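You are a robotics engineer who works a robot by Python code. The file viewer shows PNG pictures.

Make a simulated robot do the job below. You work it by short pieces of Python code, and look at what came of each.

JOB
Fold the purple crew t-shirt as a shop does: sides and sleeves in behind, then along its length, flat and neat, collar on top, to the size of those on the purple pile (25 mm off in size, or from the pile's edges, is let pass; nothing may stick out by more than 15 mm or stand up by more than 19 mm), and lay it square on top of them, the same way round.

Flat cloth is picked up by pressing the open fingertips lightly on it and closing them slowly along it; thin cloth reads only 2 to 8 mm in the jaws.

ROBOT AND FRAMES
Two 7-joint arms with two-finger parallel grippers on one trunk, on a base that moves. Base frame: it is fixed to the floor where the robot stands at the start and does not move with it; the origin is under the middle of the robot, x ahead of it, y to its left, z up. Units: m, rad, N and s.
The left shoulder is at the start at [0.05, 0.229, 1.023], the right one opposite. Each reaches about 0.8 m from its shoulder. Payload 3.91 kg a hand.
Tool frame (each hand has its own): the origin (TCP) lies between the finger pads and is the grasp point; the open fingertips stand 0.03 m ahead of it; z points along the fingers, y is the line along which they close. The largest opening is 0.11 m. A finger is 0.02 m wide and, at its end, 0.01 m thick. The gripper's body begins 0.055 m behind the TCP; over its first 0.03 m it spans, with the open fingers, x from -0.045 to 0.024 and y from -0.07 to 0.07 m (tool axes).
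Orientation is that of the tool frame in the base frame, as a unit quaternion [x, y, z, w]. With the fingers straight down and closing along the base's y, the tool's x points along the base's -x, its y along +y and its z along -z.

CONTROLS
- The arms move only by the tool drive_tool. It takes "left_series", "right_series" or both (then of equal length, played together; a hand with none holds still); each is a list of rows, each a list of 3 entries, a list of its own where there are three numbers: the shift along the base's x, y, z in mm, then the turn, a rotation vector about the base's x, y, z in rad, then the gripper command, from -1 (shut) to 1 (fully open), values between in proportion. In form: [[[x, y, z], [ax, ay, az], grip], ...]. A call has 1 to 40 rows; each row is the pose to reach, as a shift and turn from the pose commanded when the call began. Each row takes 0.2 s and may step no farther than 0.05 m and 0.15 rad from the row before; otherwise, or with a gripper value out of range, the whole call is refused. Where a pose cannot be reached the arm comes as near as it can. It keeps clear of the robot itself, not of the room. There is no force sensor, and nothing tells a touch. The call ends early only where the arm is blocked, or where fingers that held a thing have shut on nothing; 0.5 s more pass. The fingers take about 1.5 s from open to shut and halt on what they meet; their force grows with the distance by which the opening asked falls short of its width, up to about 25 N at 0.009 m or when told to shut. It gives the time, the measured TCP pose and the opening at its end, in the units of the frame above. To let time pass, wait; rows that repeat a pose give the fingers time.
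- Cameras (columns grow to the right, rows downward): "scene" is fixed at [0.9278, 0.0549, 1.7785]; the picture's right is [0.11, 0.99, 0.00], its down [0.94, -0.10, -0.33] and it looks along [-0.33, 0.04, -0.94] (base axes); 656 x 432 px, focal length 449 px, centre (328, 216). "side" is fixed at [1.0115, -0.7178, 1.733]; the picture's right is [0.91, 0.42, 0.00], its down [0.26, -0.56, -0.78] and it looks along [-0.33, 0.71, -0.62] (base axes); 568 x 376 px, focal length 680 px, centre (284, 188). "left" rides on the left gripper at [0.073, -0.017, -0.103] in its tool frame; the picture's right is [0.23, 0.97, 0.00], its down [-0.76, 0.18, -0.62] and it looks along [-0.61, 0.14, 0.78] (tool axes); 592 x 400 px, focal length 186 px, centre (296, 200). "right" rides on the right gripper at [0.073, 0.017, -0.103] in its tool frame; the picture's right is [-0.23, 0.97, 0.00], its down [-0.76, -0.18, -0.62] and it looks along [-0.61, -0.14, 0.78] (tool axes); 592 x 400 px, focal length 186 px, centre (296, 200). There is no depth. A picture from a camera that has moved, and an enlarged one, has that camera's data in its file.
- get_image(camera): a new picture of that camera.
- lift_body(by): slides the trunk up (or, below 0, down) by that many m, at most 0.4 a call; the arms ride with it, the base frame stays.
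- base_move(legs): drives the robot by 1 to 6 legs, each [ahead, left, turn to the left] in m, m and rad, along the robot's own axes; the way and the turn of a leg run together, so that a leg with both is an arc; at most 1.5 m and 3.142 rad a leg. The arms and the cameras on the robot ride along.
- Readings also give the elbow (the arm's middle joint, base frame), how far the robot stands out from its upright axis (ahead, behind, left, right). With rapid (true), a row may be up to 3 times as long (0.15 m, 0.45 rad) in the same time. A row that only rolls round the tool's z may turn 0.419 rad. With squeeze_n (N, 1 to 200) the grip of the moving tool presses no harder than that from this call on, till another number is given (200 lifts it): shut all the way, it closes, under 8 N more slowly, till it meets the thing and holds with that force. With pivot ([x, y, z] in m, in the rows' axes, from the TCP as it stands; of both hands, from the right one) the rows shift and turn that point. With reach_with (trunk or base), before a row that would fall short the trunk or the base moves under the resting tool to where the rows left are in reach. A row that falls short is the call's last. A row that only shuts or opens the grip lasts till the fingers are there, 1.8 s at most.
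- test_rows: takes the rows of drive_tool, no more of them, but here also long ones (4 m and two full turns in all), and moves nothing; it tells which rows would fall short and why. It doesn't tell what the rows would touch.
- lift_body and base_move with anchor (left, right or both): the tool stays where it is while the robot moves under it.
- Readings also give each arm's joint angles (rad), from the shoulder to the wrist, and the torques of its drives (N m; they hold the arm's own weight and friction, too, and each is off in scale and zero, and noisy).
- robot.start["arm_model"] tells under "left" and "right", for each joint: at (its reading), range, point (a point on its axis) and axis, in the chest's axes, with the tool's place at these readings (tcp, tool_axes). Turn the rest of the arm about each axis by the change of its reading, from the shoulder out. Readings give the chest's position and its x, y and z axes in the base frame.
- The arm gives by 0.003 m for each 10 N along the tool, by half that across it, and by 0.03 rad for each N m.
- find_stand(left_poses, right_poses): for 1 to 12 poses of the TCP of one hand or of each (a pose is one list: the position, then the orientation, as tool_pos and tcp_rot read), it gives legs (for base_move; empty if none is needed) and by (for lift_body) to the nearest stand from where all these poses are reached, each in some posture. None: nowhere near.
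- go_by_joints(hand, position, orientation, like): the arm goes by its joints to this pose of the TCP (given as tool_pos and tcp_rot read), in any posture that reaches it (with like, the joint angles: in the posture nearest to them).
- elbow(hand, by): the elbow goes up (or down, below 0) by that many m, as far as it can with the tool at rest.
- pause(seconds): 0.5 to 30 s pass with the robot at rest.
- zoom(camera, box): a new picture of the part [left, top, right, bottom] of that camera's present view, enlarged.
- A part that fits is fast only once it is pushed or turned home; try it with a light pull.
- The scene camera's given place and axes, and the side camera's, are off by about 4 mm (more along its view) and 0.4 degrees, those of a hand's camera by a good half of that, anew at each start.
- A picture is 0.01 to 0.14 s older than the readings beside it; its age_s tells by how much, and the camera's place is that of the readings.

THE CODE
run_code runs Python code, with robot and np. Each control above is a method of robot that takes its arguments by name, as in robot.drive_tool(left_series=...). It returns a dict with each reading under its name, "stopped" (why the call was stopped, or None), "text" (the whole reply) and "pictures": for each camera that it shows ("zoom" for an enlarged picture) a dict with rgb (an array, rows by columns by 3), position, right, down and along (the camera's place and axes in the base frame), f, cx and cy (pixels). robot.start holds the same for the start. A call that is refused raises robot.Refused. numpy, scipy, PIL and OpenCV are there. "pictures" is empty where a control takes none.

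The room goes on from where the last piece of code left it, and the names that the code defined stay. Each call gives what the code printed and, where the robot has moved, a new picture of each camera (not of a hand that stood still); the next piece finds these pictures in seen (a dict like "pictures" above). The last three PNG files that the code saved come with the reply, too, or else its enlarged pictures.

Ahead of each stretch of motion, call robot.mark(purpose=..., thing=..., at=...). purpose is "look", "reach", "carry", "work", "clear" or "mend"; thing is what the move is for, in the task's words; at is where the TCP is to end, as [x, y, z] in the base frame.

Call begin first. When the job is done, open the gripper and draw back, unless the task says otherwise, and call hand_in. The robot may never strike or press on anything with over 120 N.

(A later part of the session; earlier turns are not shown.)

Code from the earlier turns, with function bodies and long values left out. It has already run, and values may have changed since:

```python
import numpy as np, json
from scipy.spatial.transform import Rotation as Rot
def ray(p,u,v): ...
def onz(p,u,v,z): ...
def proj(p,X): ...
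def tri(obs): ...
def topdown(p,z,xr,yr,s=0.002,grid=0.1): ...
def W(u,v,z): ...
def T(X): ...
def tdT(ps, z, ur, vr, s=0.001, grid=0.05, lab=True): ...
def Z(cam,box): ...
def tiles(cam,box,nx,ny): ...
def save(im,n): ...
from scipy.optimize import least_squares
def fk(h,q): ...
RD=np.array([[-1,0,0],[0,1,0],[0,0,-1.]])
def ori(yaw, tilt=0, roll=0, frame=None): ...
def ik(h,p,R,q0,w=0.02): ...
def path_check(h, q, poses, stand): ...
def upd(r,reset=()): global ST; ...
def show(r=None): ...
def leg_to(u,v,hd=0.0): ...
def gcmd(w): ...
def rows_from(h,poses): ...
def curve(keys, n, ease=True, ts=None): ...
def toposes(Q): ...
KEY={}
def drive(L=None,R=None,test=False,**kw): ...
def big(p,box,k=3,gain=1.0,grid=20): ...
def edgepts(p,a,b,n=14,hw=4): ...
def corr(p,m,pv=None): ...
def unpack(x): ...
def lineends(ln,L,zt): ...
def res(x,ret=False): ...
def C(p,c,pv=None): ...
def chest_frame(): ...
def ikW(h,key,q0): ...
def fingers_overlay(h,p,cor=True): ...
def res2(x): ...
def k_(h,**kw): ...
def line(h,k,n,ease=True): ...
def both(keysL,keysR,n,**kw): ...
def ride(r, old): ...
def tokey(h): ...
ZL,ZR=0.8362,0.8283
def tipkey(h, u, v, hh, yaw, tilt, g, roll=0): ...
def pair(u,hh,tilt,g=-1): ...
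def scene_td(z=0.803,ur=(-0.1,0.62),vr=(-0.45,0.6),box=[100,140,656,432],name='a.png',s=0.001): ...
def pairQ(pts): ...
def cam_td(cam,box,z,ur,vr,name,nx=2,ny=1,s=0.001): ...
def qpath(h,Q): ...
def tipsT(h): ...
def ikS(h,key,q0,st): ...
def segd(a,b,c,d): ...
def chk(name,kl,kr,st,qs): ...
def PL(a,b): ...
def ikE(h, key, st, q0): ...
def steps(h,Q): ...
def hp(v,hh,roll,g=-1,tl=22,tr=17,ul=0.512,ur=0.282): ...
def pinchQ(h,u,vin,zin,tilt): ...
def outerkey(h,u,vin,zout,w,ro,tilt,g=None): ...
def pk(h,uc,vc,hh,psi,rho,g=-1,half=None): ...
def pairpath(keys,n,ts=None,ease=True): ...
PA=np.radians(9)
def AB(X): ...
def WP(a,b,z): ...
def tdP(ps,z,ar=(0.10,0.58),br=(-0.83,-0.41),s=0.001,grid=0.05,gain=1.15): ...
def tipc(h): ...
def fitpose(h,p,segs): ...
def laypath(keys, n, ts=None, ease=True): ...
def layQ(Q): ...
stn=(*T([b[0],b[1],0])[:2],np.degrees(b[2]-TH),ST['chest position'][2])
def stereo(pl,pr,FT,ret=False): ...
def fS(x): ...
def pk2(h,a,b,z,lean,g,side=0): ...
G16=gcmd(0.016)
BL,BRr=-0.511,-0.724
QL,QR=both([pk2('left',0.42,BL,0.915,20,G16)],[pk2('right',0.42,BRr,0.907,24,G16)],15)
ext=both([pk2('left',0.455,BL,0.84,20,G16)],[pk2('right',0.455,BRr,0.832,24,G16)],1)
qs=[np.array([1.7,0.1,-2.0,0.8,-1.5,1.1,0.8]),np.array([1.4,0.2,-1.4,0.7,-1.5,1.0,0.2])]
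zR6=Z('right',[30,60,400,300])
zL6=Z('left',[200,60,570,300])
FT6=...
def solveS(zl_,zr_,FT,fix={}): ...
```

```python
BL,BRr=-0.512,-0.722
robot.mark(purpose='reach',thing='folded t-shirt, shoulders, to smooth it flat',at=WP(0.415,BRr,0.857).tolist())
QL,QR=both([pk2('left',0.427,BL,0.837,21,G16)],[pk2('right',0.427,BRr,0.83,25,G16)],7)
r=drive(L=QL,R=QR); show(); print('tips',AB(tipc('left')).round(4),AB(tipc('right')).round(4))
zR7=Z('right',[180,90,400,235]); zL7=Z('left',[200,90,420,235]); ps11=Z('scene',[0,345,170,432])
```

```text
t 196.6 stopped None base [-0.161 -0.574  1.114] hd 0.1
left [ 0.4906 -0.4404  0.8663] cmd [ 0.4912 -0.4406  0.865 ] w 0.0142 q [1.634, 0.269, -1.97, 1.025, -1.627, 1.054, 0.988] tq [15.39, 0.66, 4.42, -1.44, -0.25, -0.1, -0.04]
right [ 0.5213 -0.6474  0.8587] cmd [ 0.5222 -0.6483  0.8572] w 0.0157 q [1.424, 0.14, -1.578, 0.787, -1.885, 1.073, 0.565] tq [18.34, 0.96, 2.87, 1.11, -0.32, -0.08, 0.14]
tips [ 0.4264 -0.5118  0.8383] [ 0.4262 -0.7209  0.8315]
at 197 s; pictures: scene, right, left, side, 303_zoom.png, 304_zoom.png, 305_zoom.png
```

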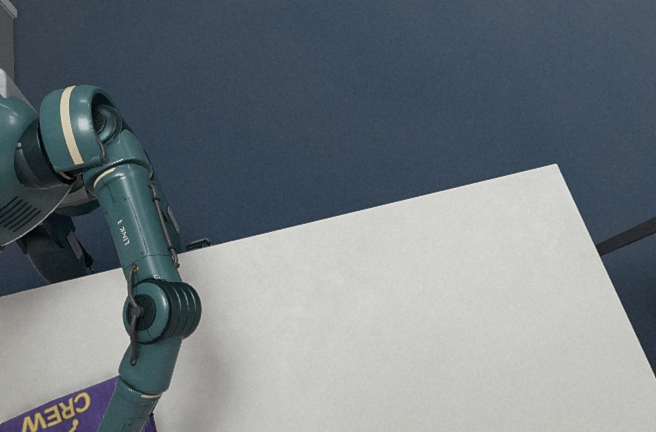

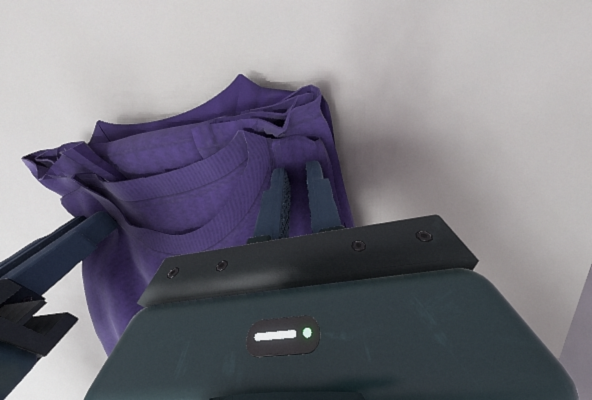

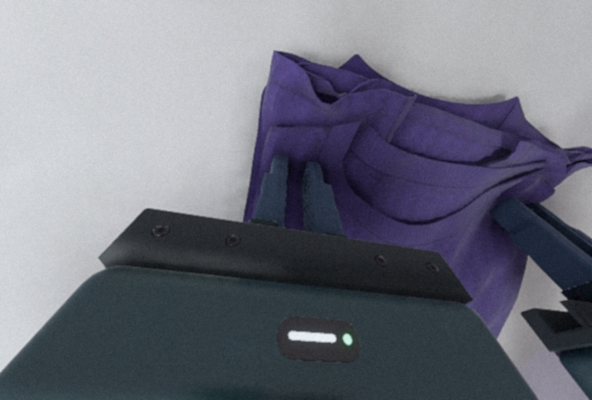

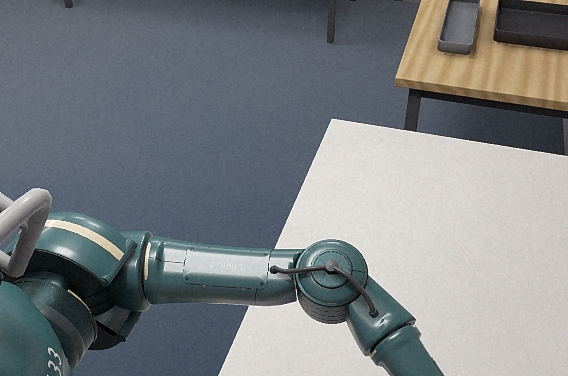

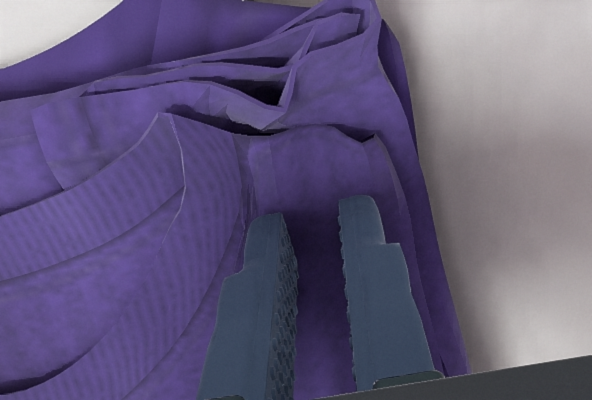

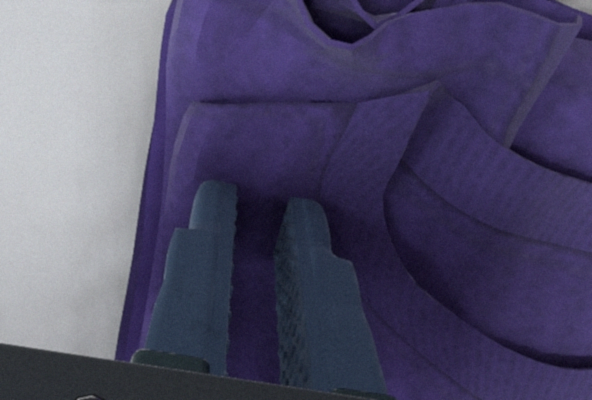

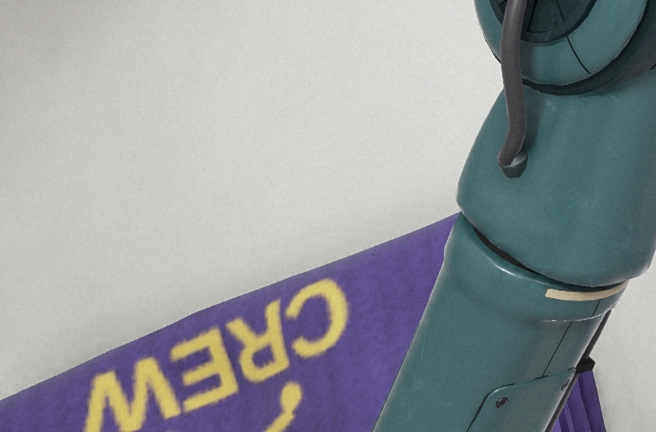

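```python
def collar_td(name,zl=0.84,zr=0.833):
    a=tdP([C(p,'left') for p in tiles('left',[230,20,592,230],2,1)],zl,ar=(0.38,0.55),s=0.0006,grid=0.025); b=tdP([C(p,'right') for p in tiles('right',[0,40,370,240],2,1)],zr,ar=(0.38,0.55),s=0.0006,grid=0.025)
    c=tdP(C(Z('scene',[0,345,170,432]),'scene'),0.848,ar=(0.12,0.29),s=0.0006,grid=0.025)
    im=np.vstack([a[:283,:700],b[:283,:700],c[:283,:700]]); 
    return im
before=collar_td('')
robot.mark(purpose='work',thing='folded t-shirt, smooth the collar half forward',at=WP(0.43,BRr,0.856).tolist())
QL,QR=both([pk2('left',0.442,BL,0.836,21,G16)],[pk2('right',0.442,BRr,0.829,25,G16)],5)
r=drive(L=QL,R=QR); show(); print('tips',AB(tipc('left')).round(4),AB(tipc('right')).round(4))
after=collar_td(''); save(np.hstack([before,after]),'a.png')
```

```text
t 199.0 stopped None base [-0.161 -0.574  1.114] hd 0.1
left [ 0.505  -0.4376  0.8653] cmd [ 0.506  -0.4382  0.864 ] w 0.0139 q [1.607, 0.23, -1.953, 0.911, -1.6, 1.056, 0.908] tq [15.74, 0.18, 4.09, -1.77, -0.39, -0.36, 0.0]
right [ 0.5358 -0.6455  0.8581] cmd [ 0.537  -0.646   0.8562] w 0.0157 q [1.421, 0.058, -1.557, 0.614, -1.854, 1.058, 0.463] tq [18.42, 0.83, 2.39, 1.25, -0.41, -0.46, 0.09]
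tips [ 0.441  -0.5113  0.8373] [ 0.4408 -0.7214  0.8309]
at 199 s; pictures: scene, right, left, side, a.png
```

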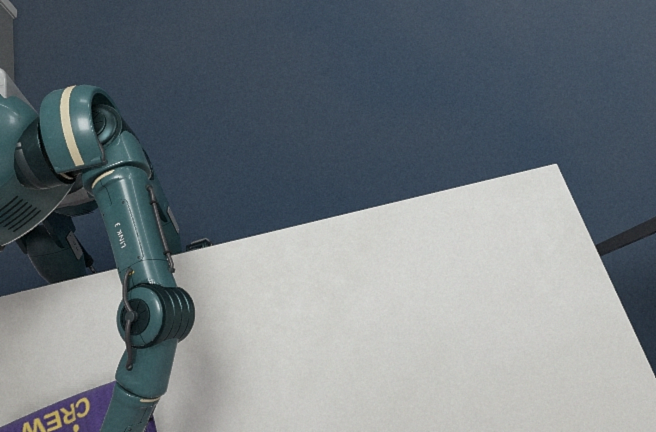

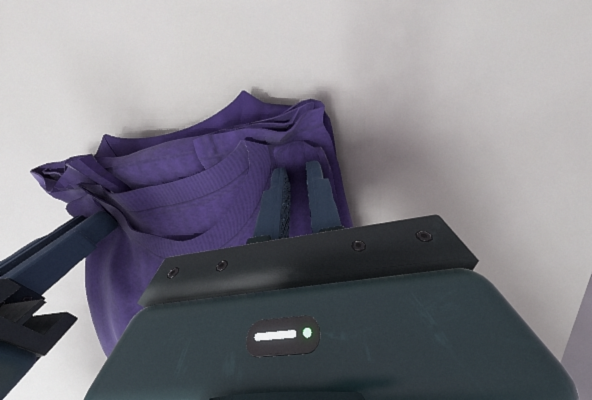

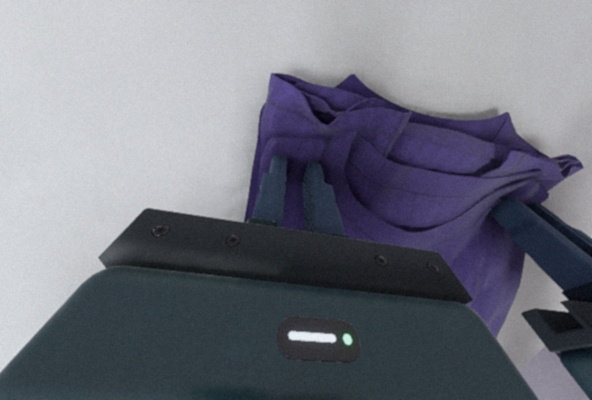

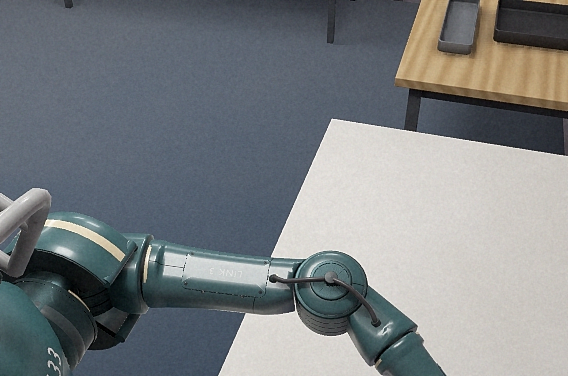

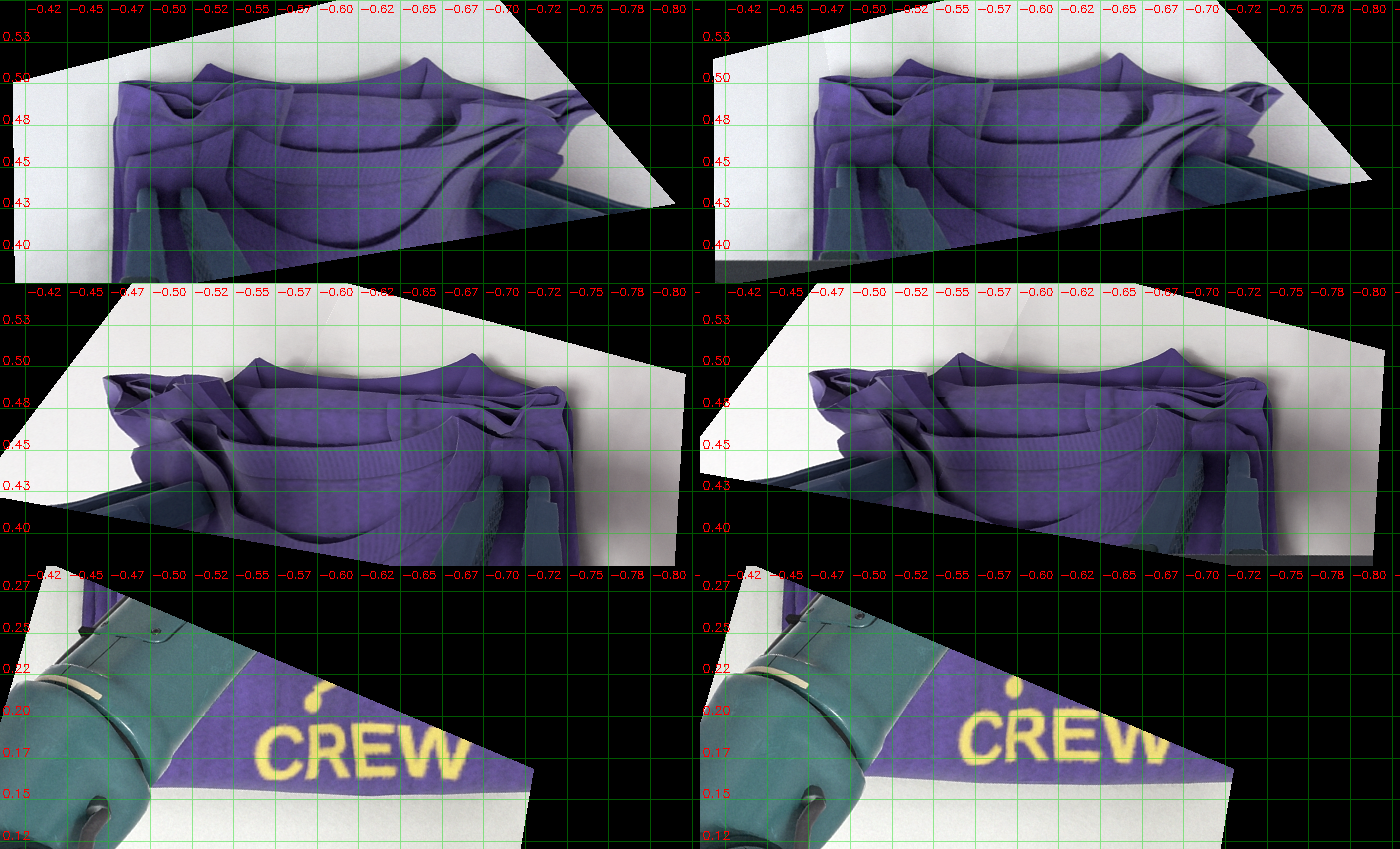

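```python
G32=gcmd(0.032); BL,BRr=-0.512,-0.717
robot.mark(purpose='mend',thing='folded t-shirt, take the shoulders to draw them over the hem',at=WP(0.44,BRr,0.856).tolist())
QL=np.array([pk2('left',0.441,-0.512,0.843,21,G16),pk2('left',0.443,BL,0.851,21,gcmd(0.022)),pk2('left',0.446,BL,0.854,21.5,G32),pk2('left',0.449,BL,0.853,22,G32),pk2('left',0.450,BL,0.846,22,G32),pk2('left',0.450,BL,0.839,22,G32),pk2('left',0.450,BL,0.8345,22,G32)])
QR=np.array([pk2('right',0.441,-0.722,0.836,25,G16),pk2('right',0.443,-0.72,0.844,25.5,gcmd(0.022)),pk2('right',0.447,-0.718,0.847,26,G32),pk2('right',0.451,BRr,0.846,27,G32),pk2('right',0.452,BRr,0.839,27,G32),pk2('right',0.452,BRr,0.832,27,G32),pk2('right',0.452,BRr,0.8285,27,G32)])
t=drive(L=QL,R=QR,test=True)
r=drive(L=QL,R=QR); show(); print('tips',AB(tipc('left')).round(4),AB(tipc('right')).round(4))
zR7=Z('right',[200,90,380,212]); zL7=Z('left',[215,75,395,200])
```

```text
every row is in reach
t 201.4 stopped None base [-0.161 -0.574  1.114] hd 0.1
left [ 0.5125 -0.4372  0.8639] cmd [ 0.5135 -0.4371  0.8623] w 0.0319 q [1.597, 0.218, -1.951, 0.878, -1.614, 1.038, 0.899] tq [14.91, 0.58, 3.7, -1.47, -0.12, -0.04, -0.02]
right [ 0.5447 -0.6386  0.8577] cmd [ 0.5451 -0.6396  0.8552] w 0.0319 q [1.415, 0.014, -1.557, 0.545, -1.861, 1.014, 0.445] tq [17.82, 0.71, 2.01, 0.65, -0.26, -0.16, 0.07]
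tips [ 0.4492 -0.5121  0.8361] [ 0.4517 -0.716   0.8309]
at 201 s; pictures: scene, right, left, side, 321_zoom.png, 322_zoom.png
```

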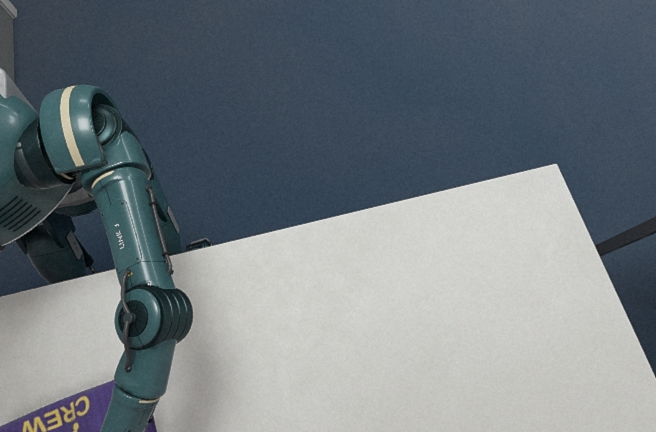

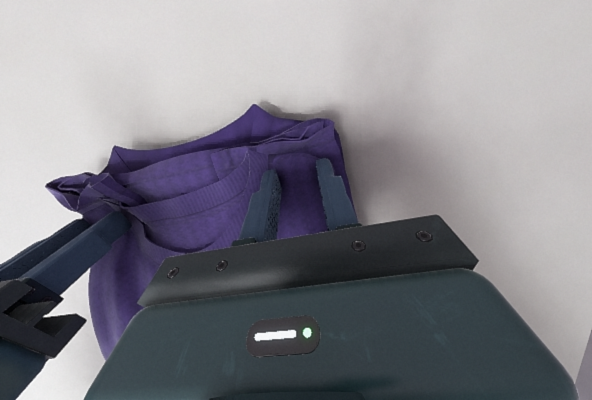

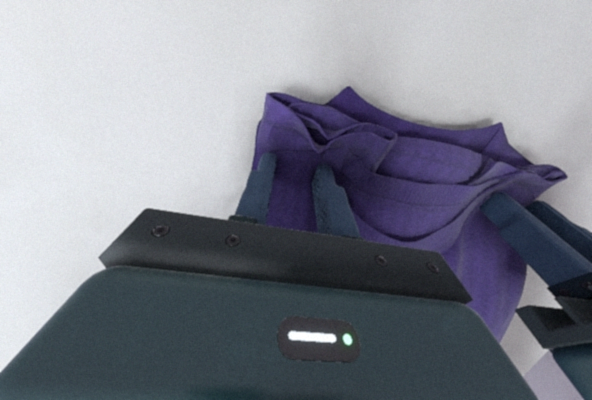

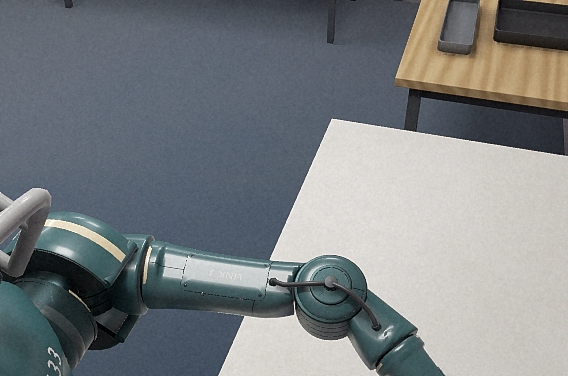

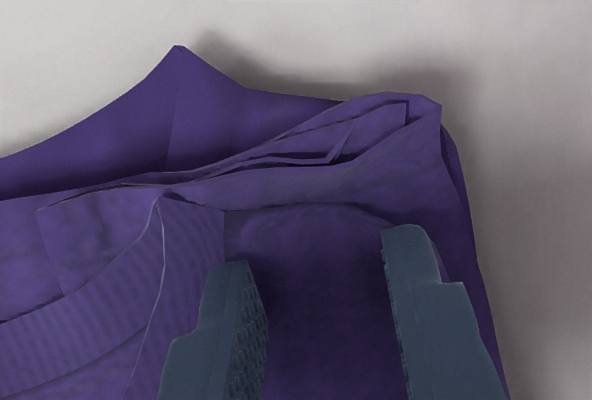

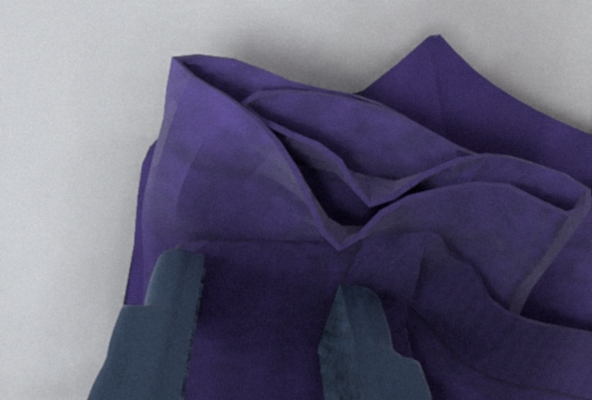

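```python
import inspect
print(KEY)
show()
```

```text
{'right': array([   0.54514661,   -0.63959475,    0.8552302 , -169.92044422,
         26.64114787,    4.55725939,   -0.41818182]), 'left': array([   0.51345436,   -0.43705896,    0.86231552, -170.30612421,
         21.71528207,    3.61649057,   -0.41818182])}
t 201.4 stopped None base [-0.161 -0.574  1.114] hd 0.1
left [ 0.5125 -0.4372  0.8639] cmd [ 0.5135 -0.4371  0.8623] w 0.0319 q [1.597, 0.218, -1.951, 0.878, -1.614, 1.038, 0.899] tq [14.91, 0.58, 3.7, -1.47, -0.12, -0.04, -0.02]
right [ 0.5447 -0.6386  0.8577] cmd [ 0.5451 -0.6396  0.8552] w 0.0319 q [1.415, 0.014, -1.557, 0.545, -1.861, 1.014, 0.445] tq [17.82, 0.71, 2.01, 0.65, -0.26, -0.16, 0.07]
at 201 s; pictures: none, as the robot has not moved
```

```python
pl=robot.get_image(camera='left')['pictures']['left']; pr=robot.get_image(camera='right')['pictures']['right']
save(np.vstack([pl['rgb'],pr['rgb']]),'a.png')
zl=Z('left',[230,80,450,260]); zr=Z('right',[150,80,370,260])
print(zl['rgb'].shape)
save(zl['rgb'],'b.png'); save(zr['rgb'],'c.png')
```

```text
(400, 592, 3)
at 201 s; pictures: a.png, b.png, c.png
```

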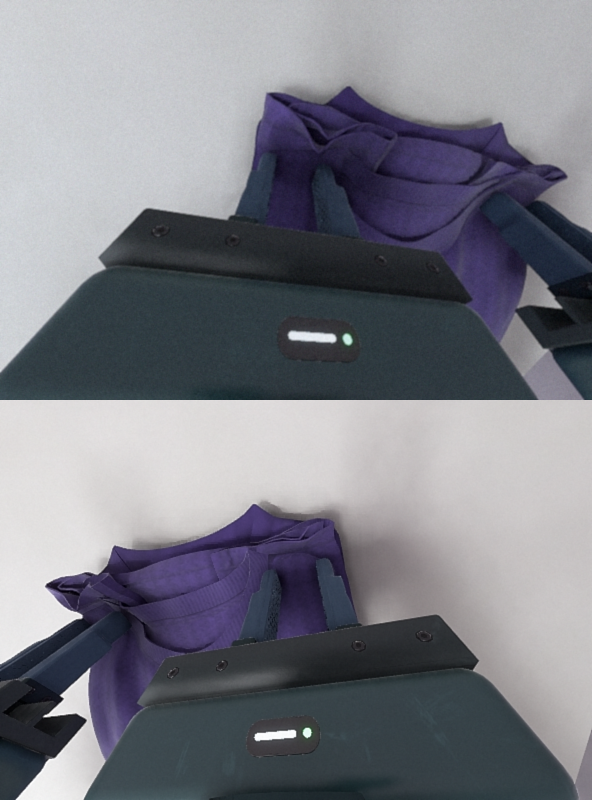

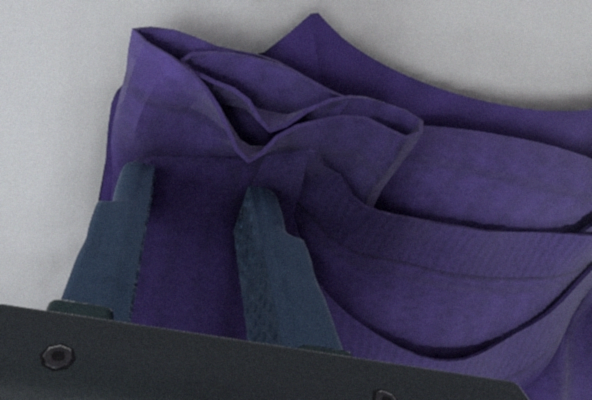

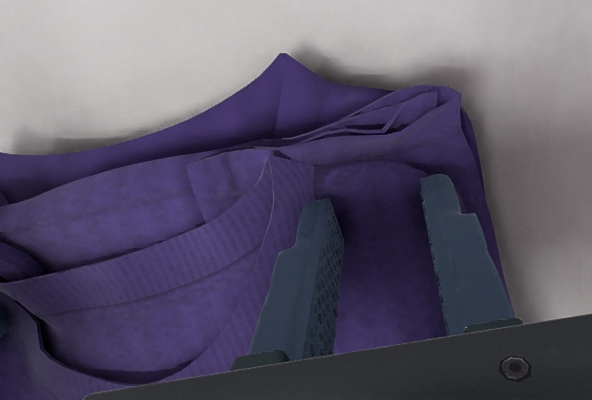

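```python
robot.mark(purpose='mend',thing='purple crew t-shirt',at=[float(x) for x in WP(0.44,-0.523,0.862)])
kl=pk2('left',0.450,-0.523,0.8345,22,-1); kr=pk2('right',0.452,-0.706,0.8285,27,-1)
L,R=both([kl],[kr],8,ease=False)
print(steps('left',L),steps('right',R))
r=drive(L,R); show()
for h in ('left','right'): print(h,AB(tipc(h)).round(4))
zl=Z('left',[230,80,450,260]); zr=Z('right',[150,80,370,260])
save(zl['rgb'],'b.png'); save(zr['rgb'],'c.png')
```

```text
(np.float64(0.0013750000000001179), 0.0) (np.float64(0.0013750000000001294), 0.0)
t 203.3 stopped None base [-0.161 -0.574  1.114] hd 0.1
left [ 0.5146 -0.4468  0.8641] cmd [ 0.5152 -0.4479  0.8623] w 0.0038 q [1.588, 0.18, -1.944, 0.833, -1.606, 1.054, 0.888] tq [15.88, -1.05, 3.93, -0.94, -0.01, -0.27, 0.0]
right [ 0.5428 -0.6288  0.8569] cmd [ 0.5434 -0.6287  0.8552] w 0.0038 q [1.415, 0.002, -1.562, 0.552, -1.869, 1.009, 0.468] tq [18.3, -0.85, 2.01, 1.4, -0.1, -0.3, 0.12]
left [ 0.4495 -0.5218  0.8362]
right [ 0.4515 -0.7059  0.8302]
at 203 s; pictures: scene, right, left, side, b.png, c.png
```

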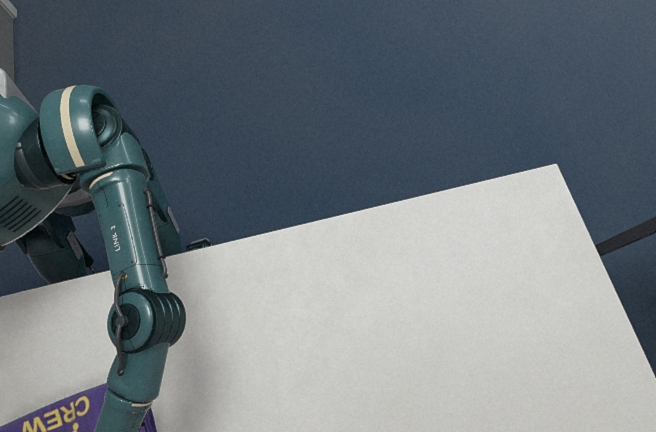

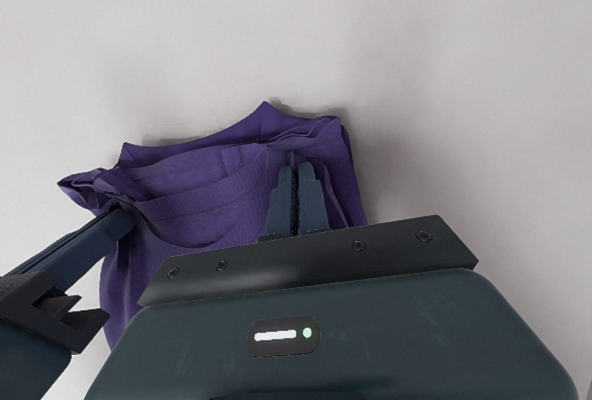

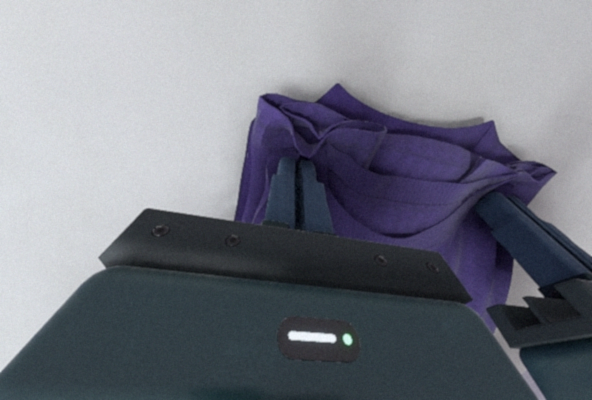

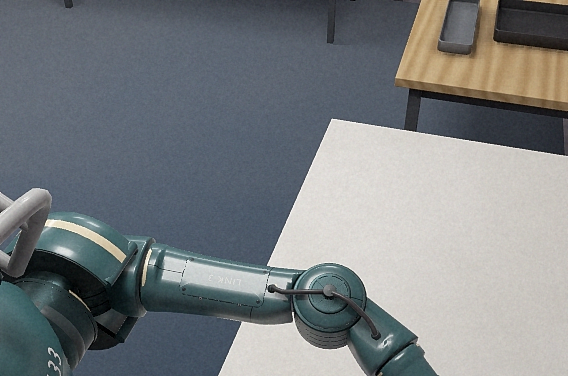

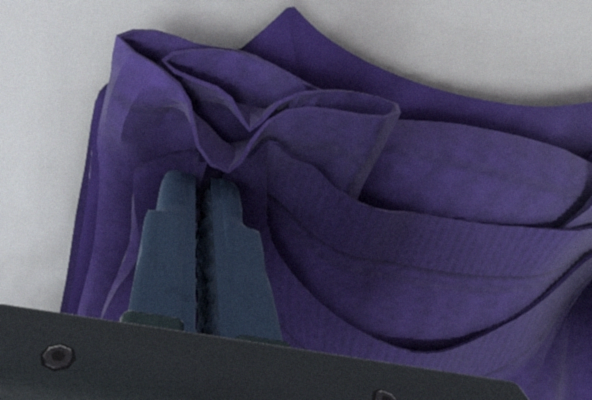

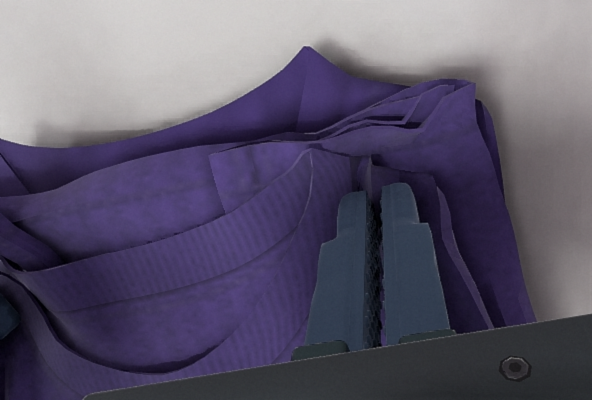

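```python
for lean in (27,30,32,35):
    kr=pk2('right',0.480,-0.706,0.832,lean,-1); kl=pk2('left',0.478,-0.523,0.838,24,-1)
    L,R=both([kl],[kr],3,ease=False)
    print(lean); r=drive(L,R,test=True)
```

```text
27
right hand would fall short: row 2, 3 (row 2: the arm is stretched; short by 0.006 m and 0.0 rad; no clear posture reaches the last pose from here; it does with the base 0.1 m ahead and 0.0 to the left; with reach_with the robot looks for a place from which the rows are in reach)
30
right hand would fall short: row 3 (row 3: the arm is stretched; short by 0.008 m and 0.017 rad; the last pose is in reach with the trunk moved by -0.05 m; with reach_with the robot looks for a place from which the rows are in reach)
32
every row is in reach
35
every row is in reach
at 204 s; pictures: scene, side
```

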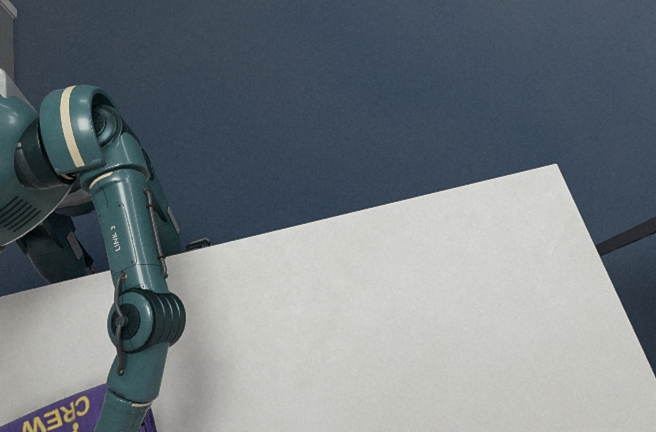

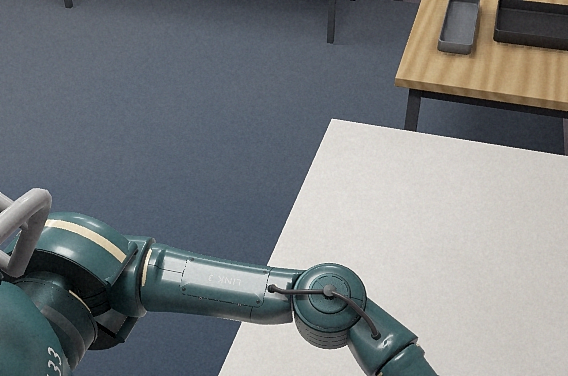

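```python
robot.mark(purpose='mend',thing='purple crew t-shirt',at=[float(x) for x in WP(0.44,-0.523,0.895)])
kl=pk2('left',0.451,-0.521,0.870,24,-1); kr=pk2('right',0.453,-0.708,0.864,31,-1)
L,R=both([kl],[kr],5)
print(steps('left',L),steps('right',R))
r=drive(L,R); show()
for h in ('left','right'): print(h,AB(tipc(h)).round(4))
zl=Z('left',[200,60,560,300]); zr=Z('right',[40,60,400,300])
save(zl['rgb'],'b.png'); save(zr['rgb'],'c.png')
```

```text
(np.float64(0.008379239176251566), 0.008321746908315492) (np.float64(0.00823738172833519), 0.016643646521812726)
t 205.6 stopped None base [-0.161 -0.574  1.114] hd 0.1
left [ 0.5146 -0.4457  0.8974] cmd [ 0.5149 -0.4459  0.8974] w 0.0038 q [1.656, 0.218, -1.941, 0.916, -1.621, 1.075, 0.929] tq [16.9, -0.37, 4.75, -2.03, -0.3, -0.27, -0.04]
right [ 0.5429 -0.6304  0.8902] cmd [ 0.5429 -0.6308  0.8897] w 0.0038 q [1.466, 0.093, -1.58, 0.74, -1.918, 1.018, 0.585] tq [19.12, 0.03, 2.9, 0.41, -0.32, -0.32, 0.07]
left [ 0.4506 -0.5207  0.8699]
right [ 0.453  -0.7076  0.8644]
at 206 s; pictures: scene, right, left, side, b.png, c.png
```

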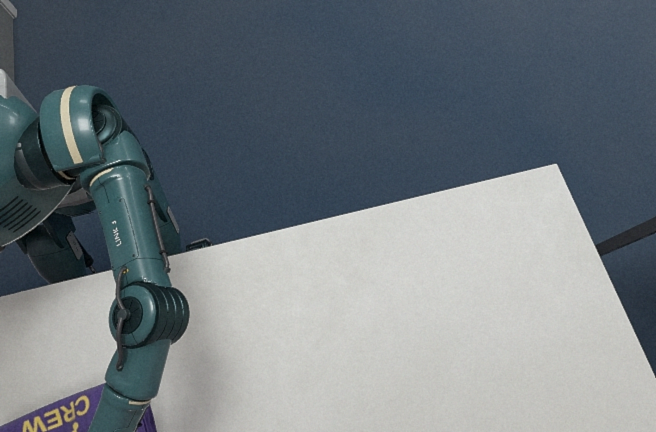

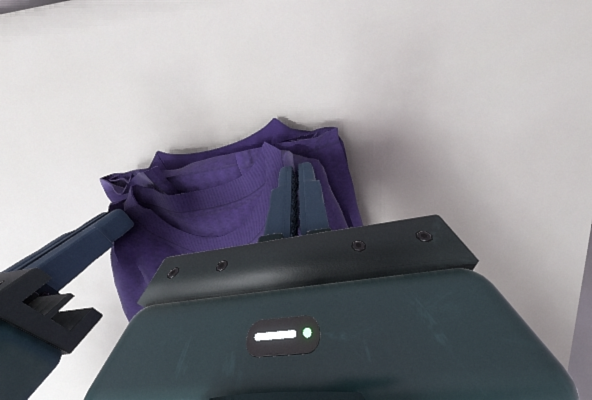

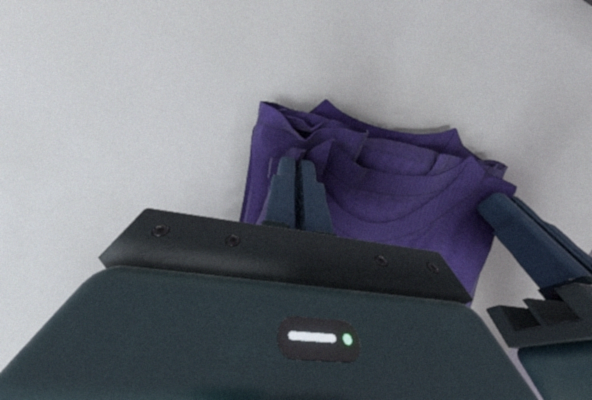

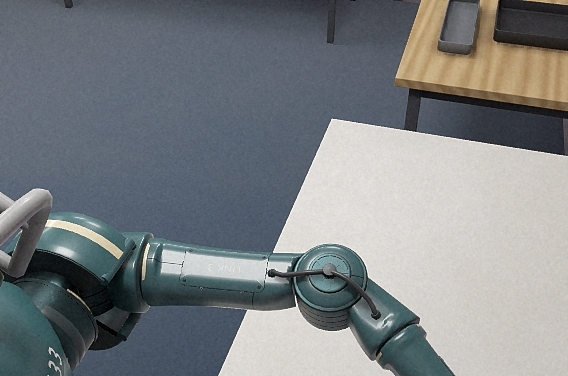

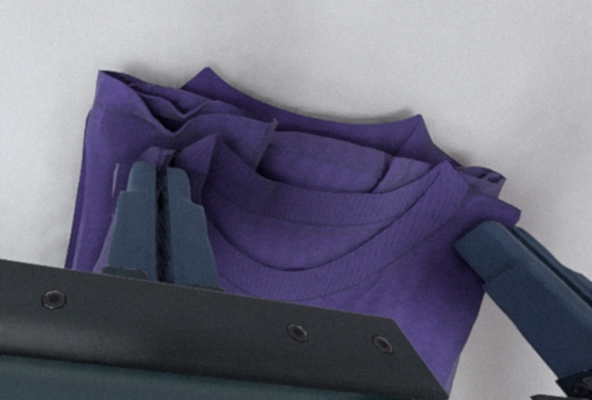

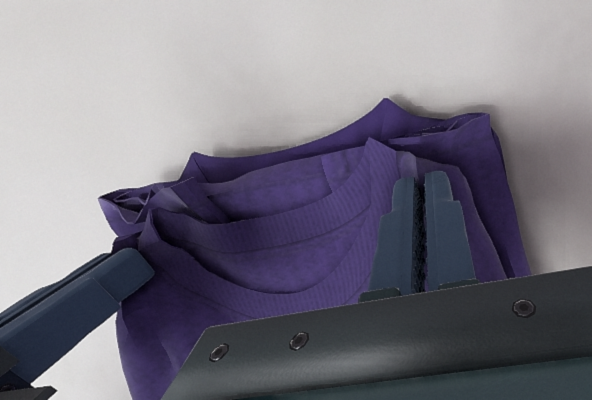

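```python
zL=Z('left',[240,80,530,230]); zR=Z('right',[85,100,365,240])
print(zL['rgb'].shape,zR['rgb'].shape)
h,w=zL['rgb'].shape[:2]; save(big(zL,(0,0,w,h),2,1.3,40),'a.png')
h,w=zR['rgb'].shape[:2]; save(big(zR,(0,0,w,h),2,1.3,40),'b.png')
c=tdP(C(Z('scene',[0,345,170,432]),'scene'),0.848,ar=(0.12,0.29),s=0.0006,grid=0.025); save(c,'c.png')
```

```text
(400, 592, 3) (400, 592, 3)
at 206 s; pictures: a.png, b.png, c.png
```

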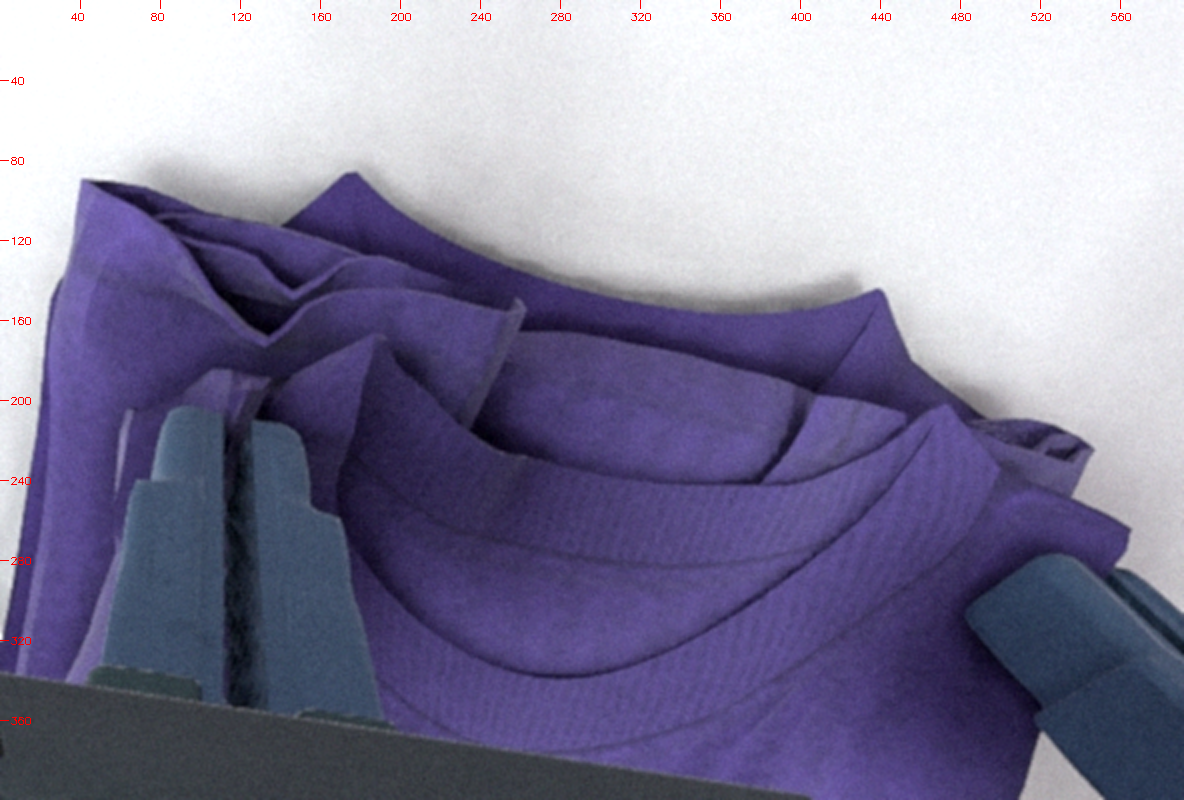

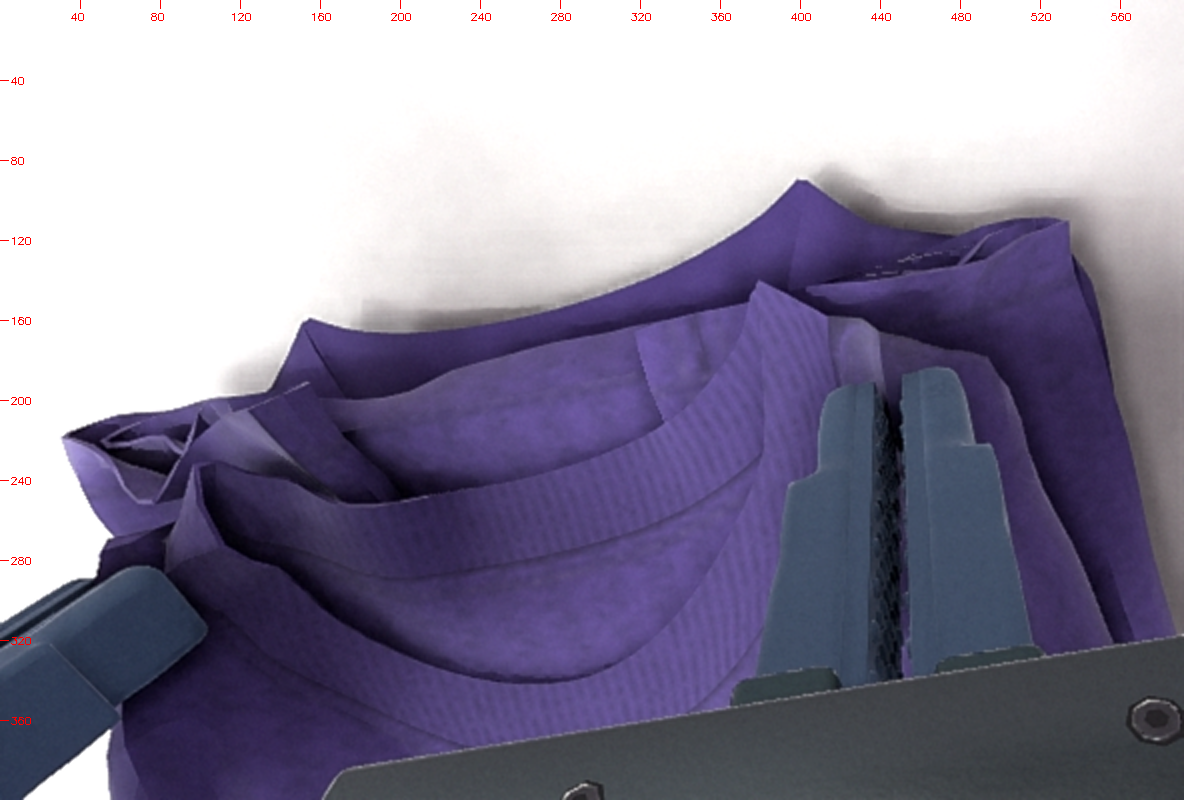

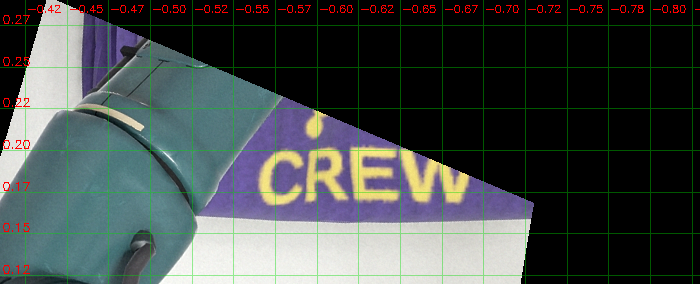

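```python
FT=[('pileTipL',(154,159),(176,86)),('pileTipR',(400,90),(440,144)),('hemL',(31,218),(41,89.5)),('hemR',(534,110),(547,224)),('flapL',(154,191),(258,149)),('flapR',(318,165),(408,198)),('myTipL',(100,232),(189,167)),('myTipR',(379,140),(473,202)),('curlL',(73,251),(134,172)),('shR',(495,178),(565,264))]
x=solveS(zL,zR,FT)
```

```text
cost 16.4 [-2.8 -0.6 -1.2  2.8  0.6  1.2]
pileTipL     [ 0.5187 -0.5422  0.8134] 0.5
pileTipR     [ 0.5213 -0.688   0.8159] 1.0
hemL         [ 0.4983 -0.4816  0.836 ] 1.4
hemR         [ 0.4922 -0.7485  0.834 ] 0.8
flapL        [ 0.4921 -0.5733  0.8545] 0.5
flapR        [ 0.4873 -0.6508  0.8501] 0.9
myTipL       [ 0.4789 -0.5452  0.8594] 0.4
myTipR       [ 0.4912 -0.6808  0.8525] 0.6
curlL        [ 0.4733 -0.5245  0.8561] 1.2
shR          [ 0.4685 -0.7255  0.8642] 9.1
at 206 s; pictures: none, as the robot has not moved
```

```python
robot.mark(purpose='mend',thing='purple crew t-shirt',at=[float(x) for x in WP(0.467,-0.521,0.87)])
KL=[pk2('left',0.467,-0.521,0.870,24,-1),pk2('left',0.478,-0.521,0.857,24,-1),pk2('left',0.480,-0.521,0.840,24,-1)]
KR=[pk2('right',0.467,-0.708,0.864,33,-1),pk2('right',0.477,-0.708,0.851,33,-1),pk2('right',0.479,-0.708,0.834,33,-1)]
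L,R=both(KL,KR,9)
print(steps('left',L),steps('right',R))
t=drive(L,R,test=True)
if 'every row is in reach' in t['text']:
    r=drive(L,R); show()
    for h in ('left','right'): print(h,AB(tipc(h)).round(4))
    zL=Z('left',[230,80,570,260]); zR=Z('right',[45,80,385,260])
    h,w=zL['rgb'].shape[:2]; save(big(zL,(0,0,w,h),2,1.3,40),'a.png')
    h,w=zR['rgb'].shape[:2]; save(big(zR,(0,0,w,h),2,1.3,40),'b.png')
    c=tdP(C(Z('scene',[0,345,170,432]),'scene'),0.848,ar=(0.12,0.29),s=0.0006,grid=0.025); save(c,'c.png')
```

```text
(np.float64(0.007729724962758395), 0.0) (np.float64(0.007172920399484293), 0.014912809227965559)
every row is in reach
t 207.8 stopped None base [-0.161 -0.574  1.114] hd 0.1
left [ 0.5425 -0.4415  0.8679] cmd [ 0.5435 -0.4414  0.8674] w 0.0038 q [1.546, 0.096, -1.909, 0.607, -1.585, 1.037, 0.749] tq [16.68, 0.57, 3.04, -1.4, -0.21, -0.25, 0.01]
right [ 0.5671 -0.6258  0.86  ] cmd [ 0.5677 -0.6269  0.8592] w 0.0038 q [1.403, -0.08, -1.546, 0.377, -1.88, 0.888, 0.389] tq [19.08, 0.69, 1.22, 1.4, -0.33, -0.25, 0.12]
left [ 0.4789 -0.521   0.8404]
right [ 0.4785 -0.7068  0.8348]
at 209 s; pictures: scene, right, left, side, a.png, b.png, c.png
```

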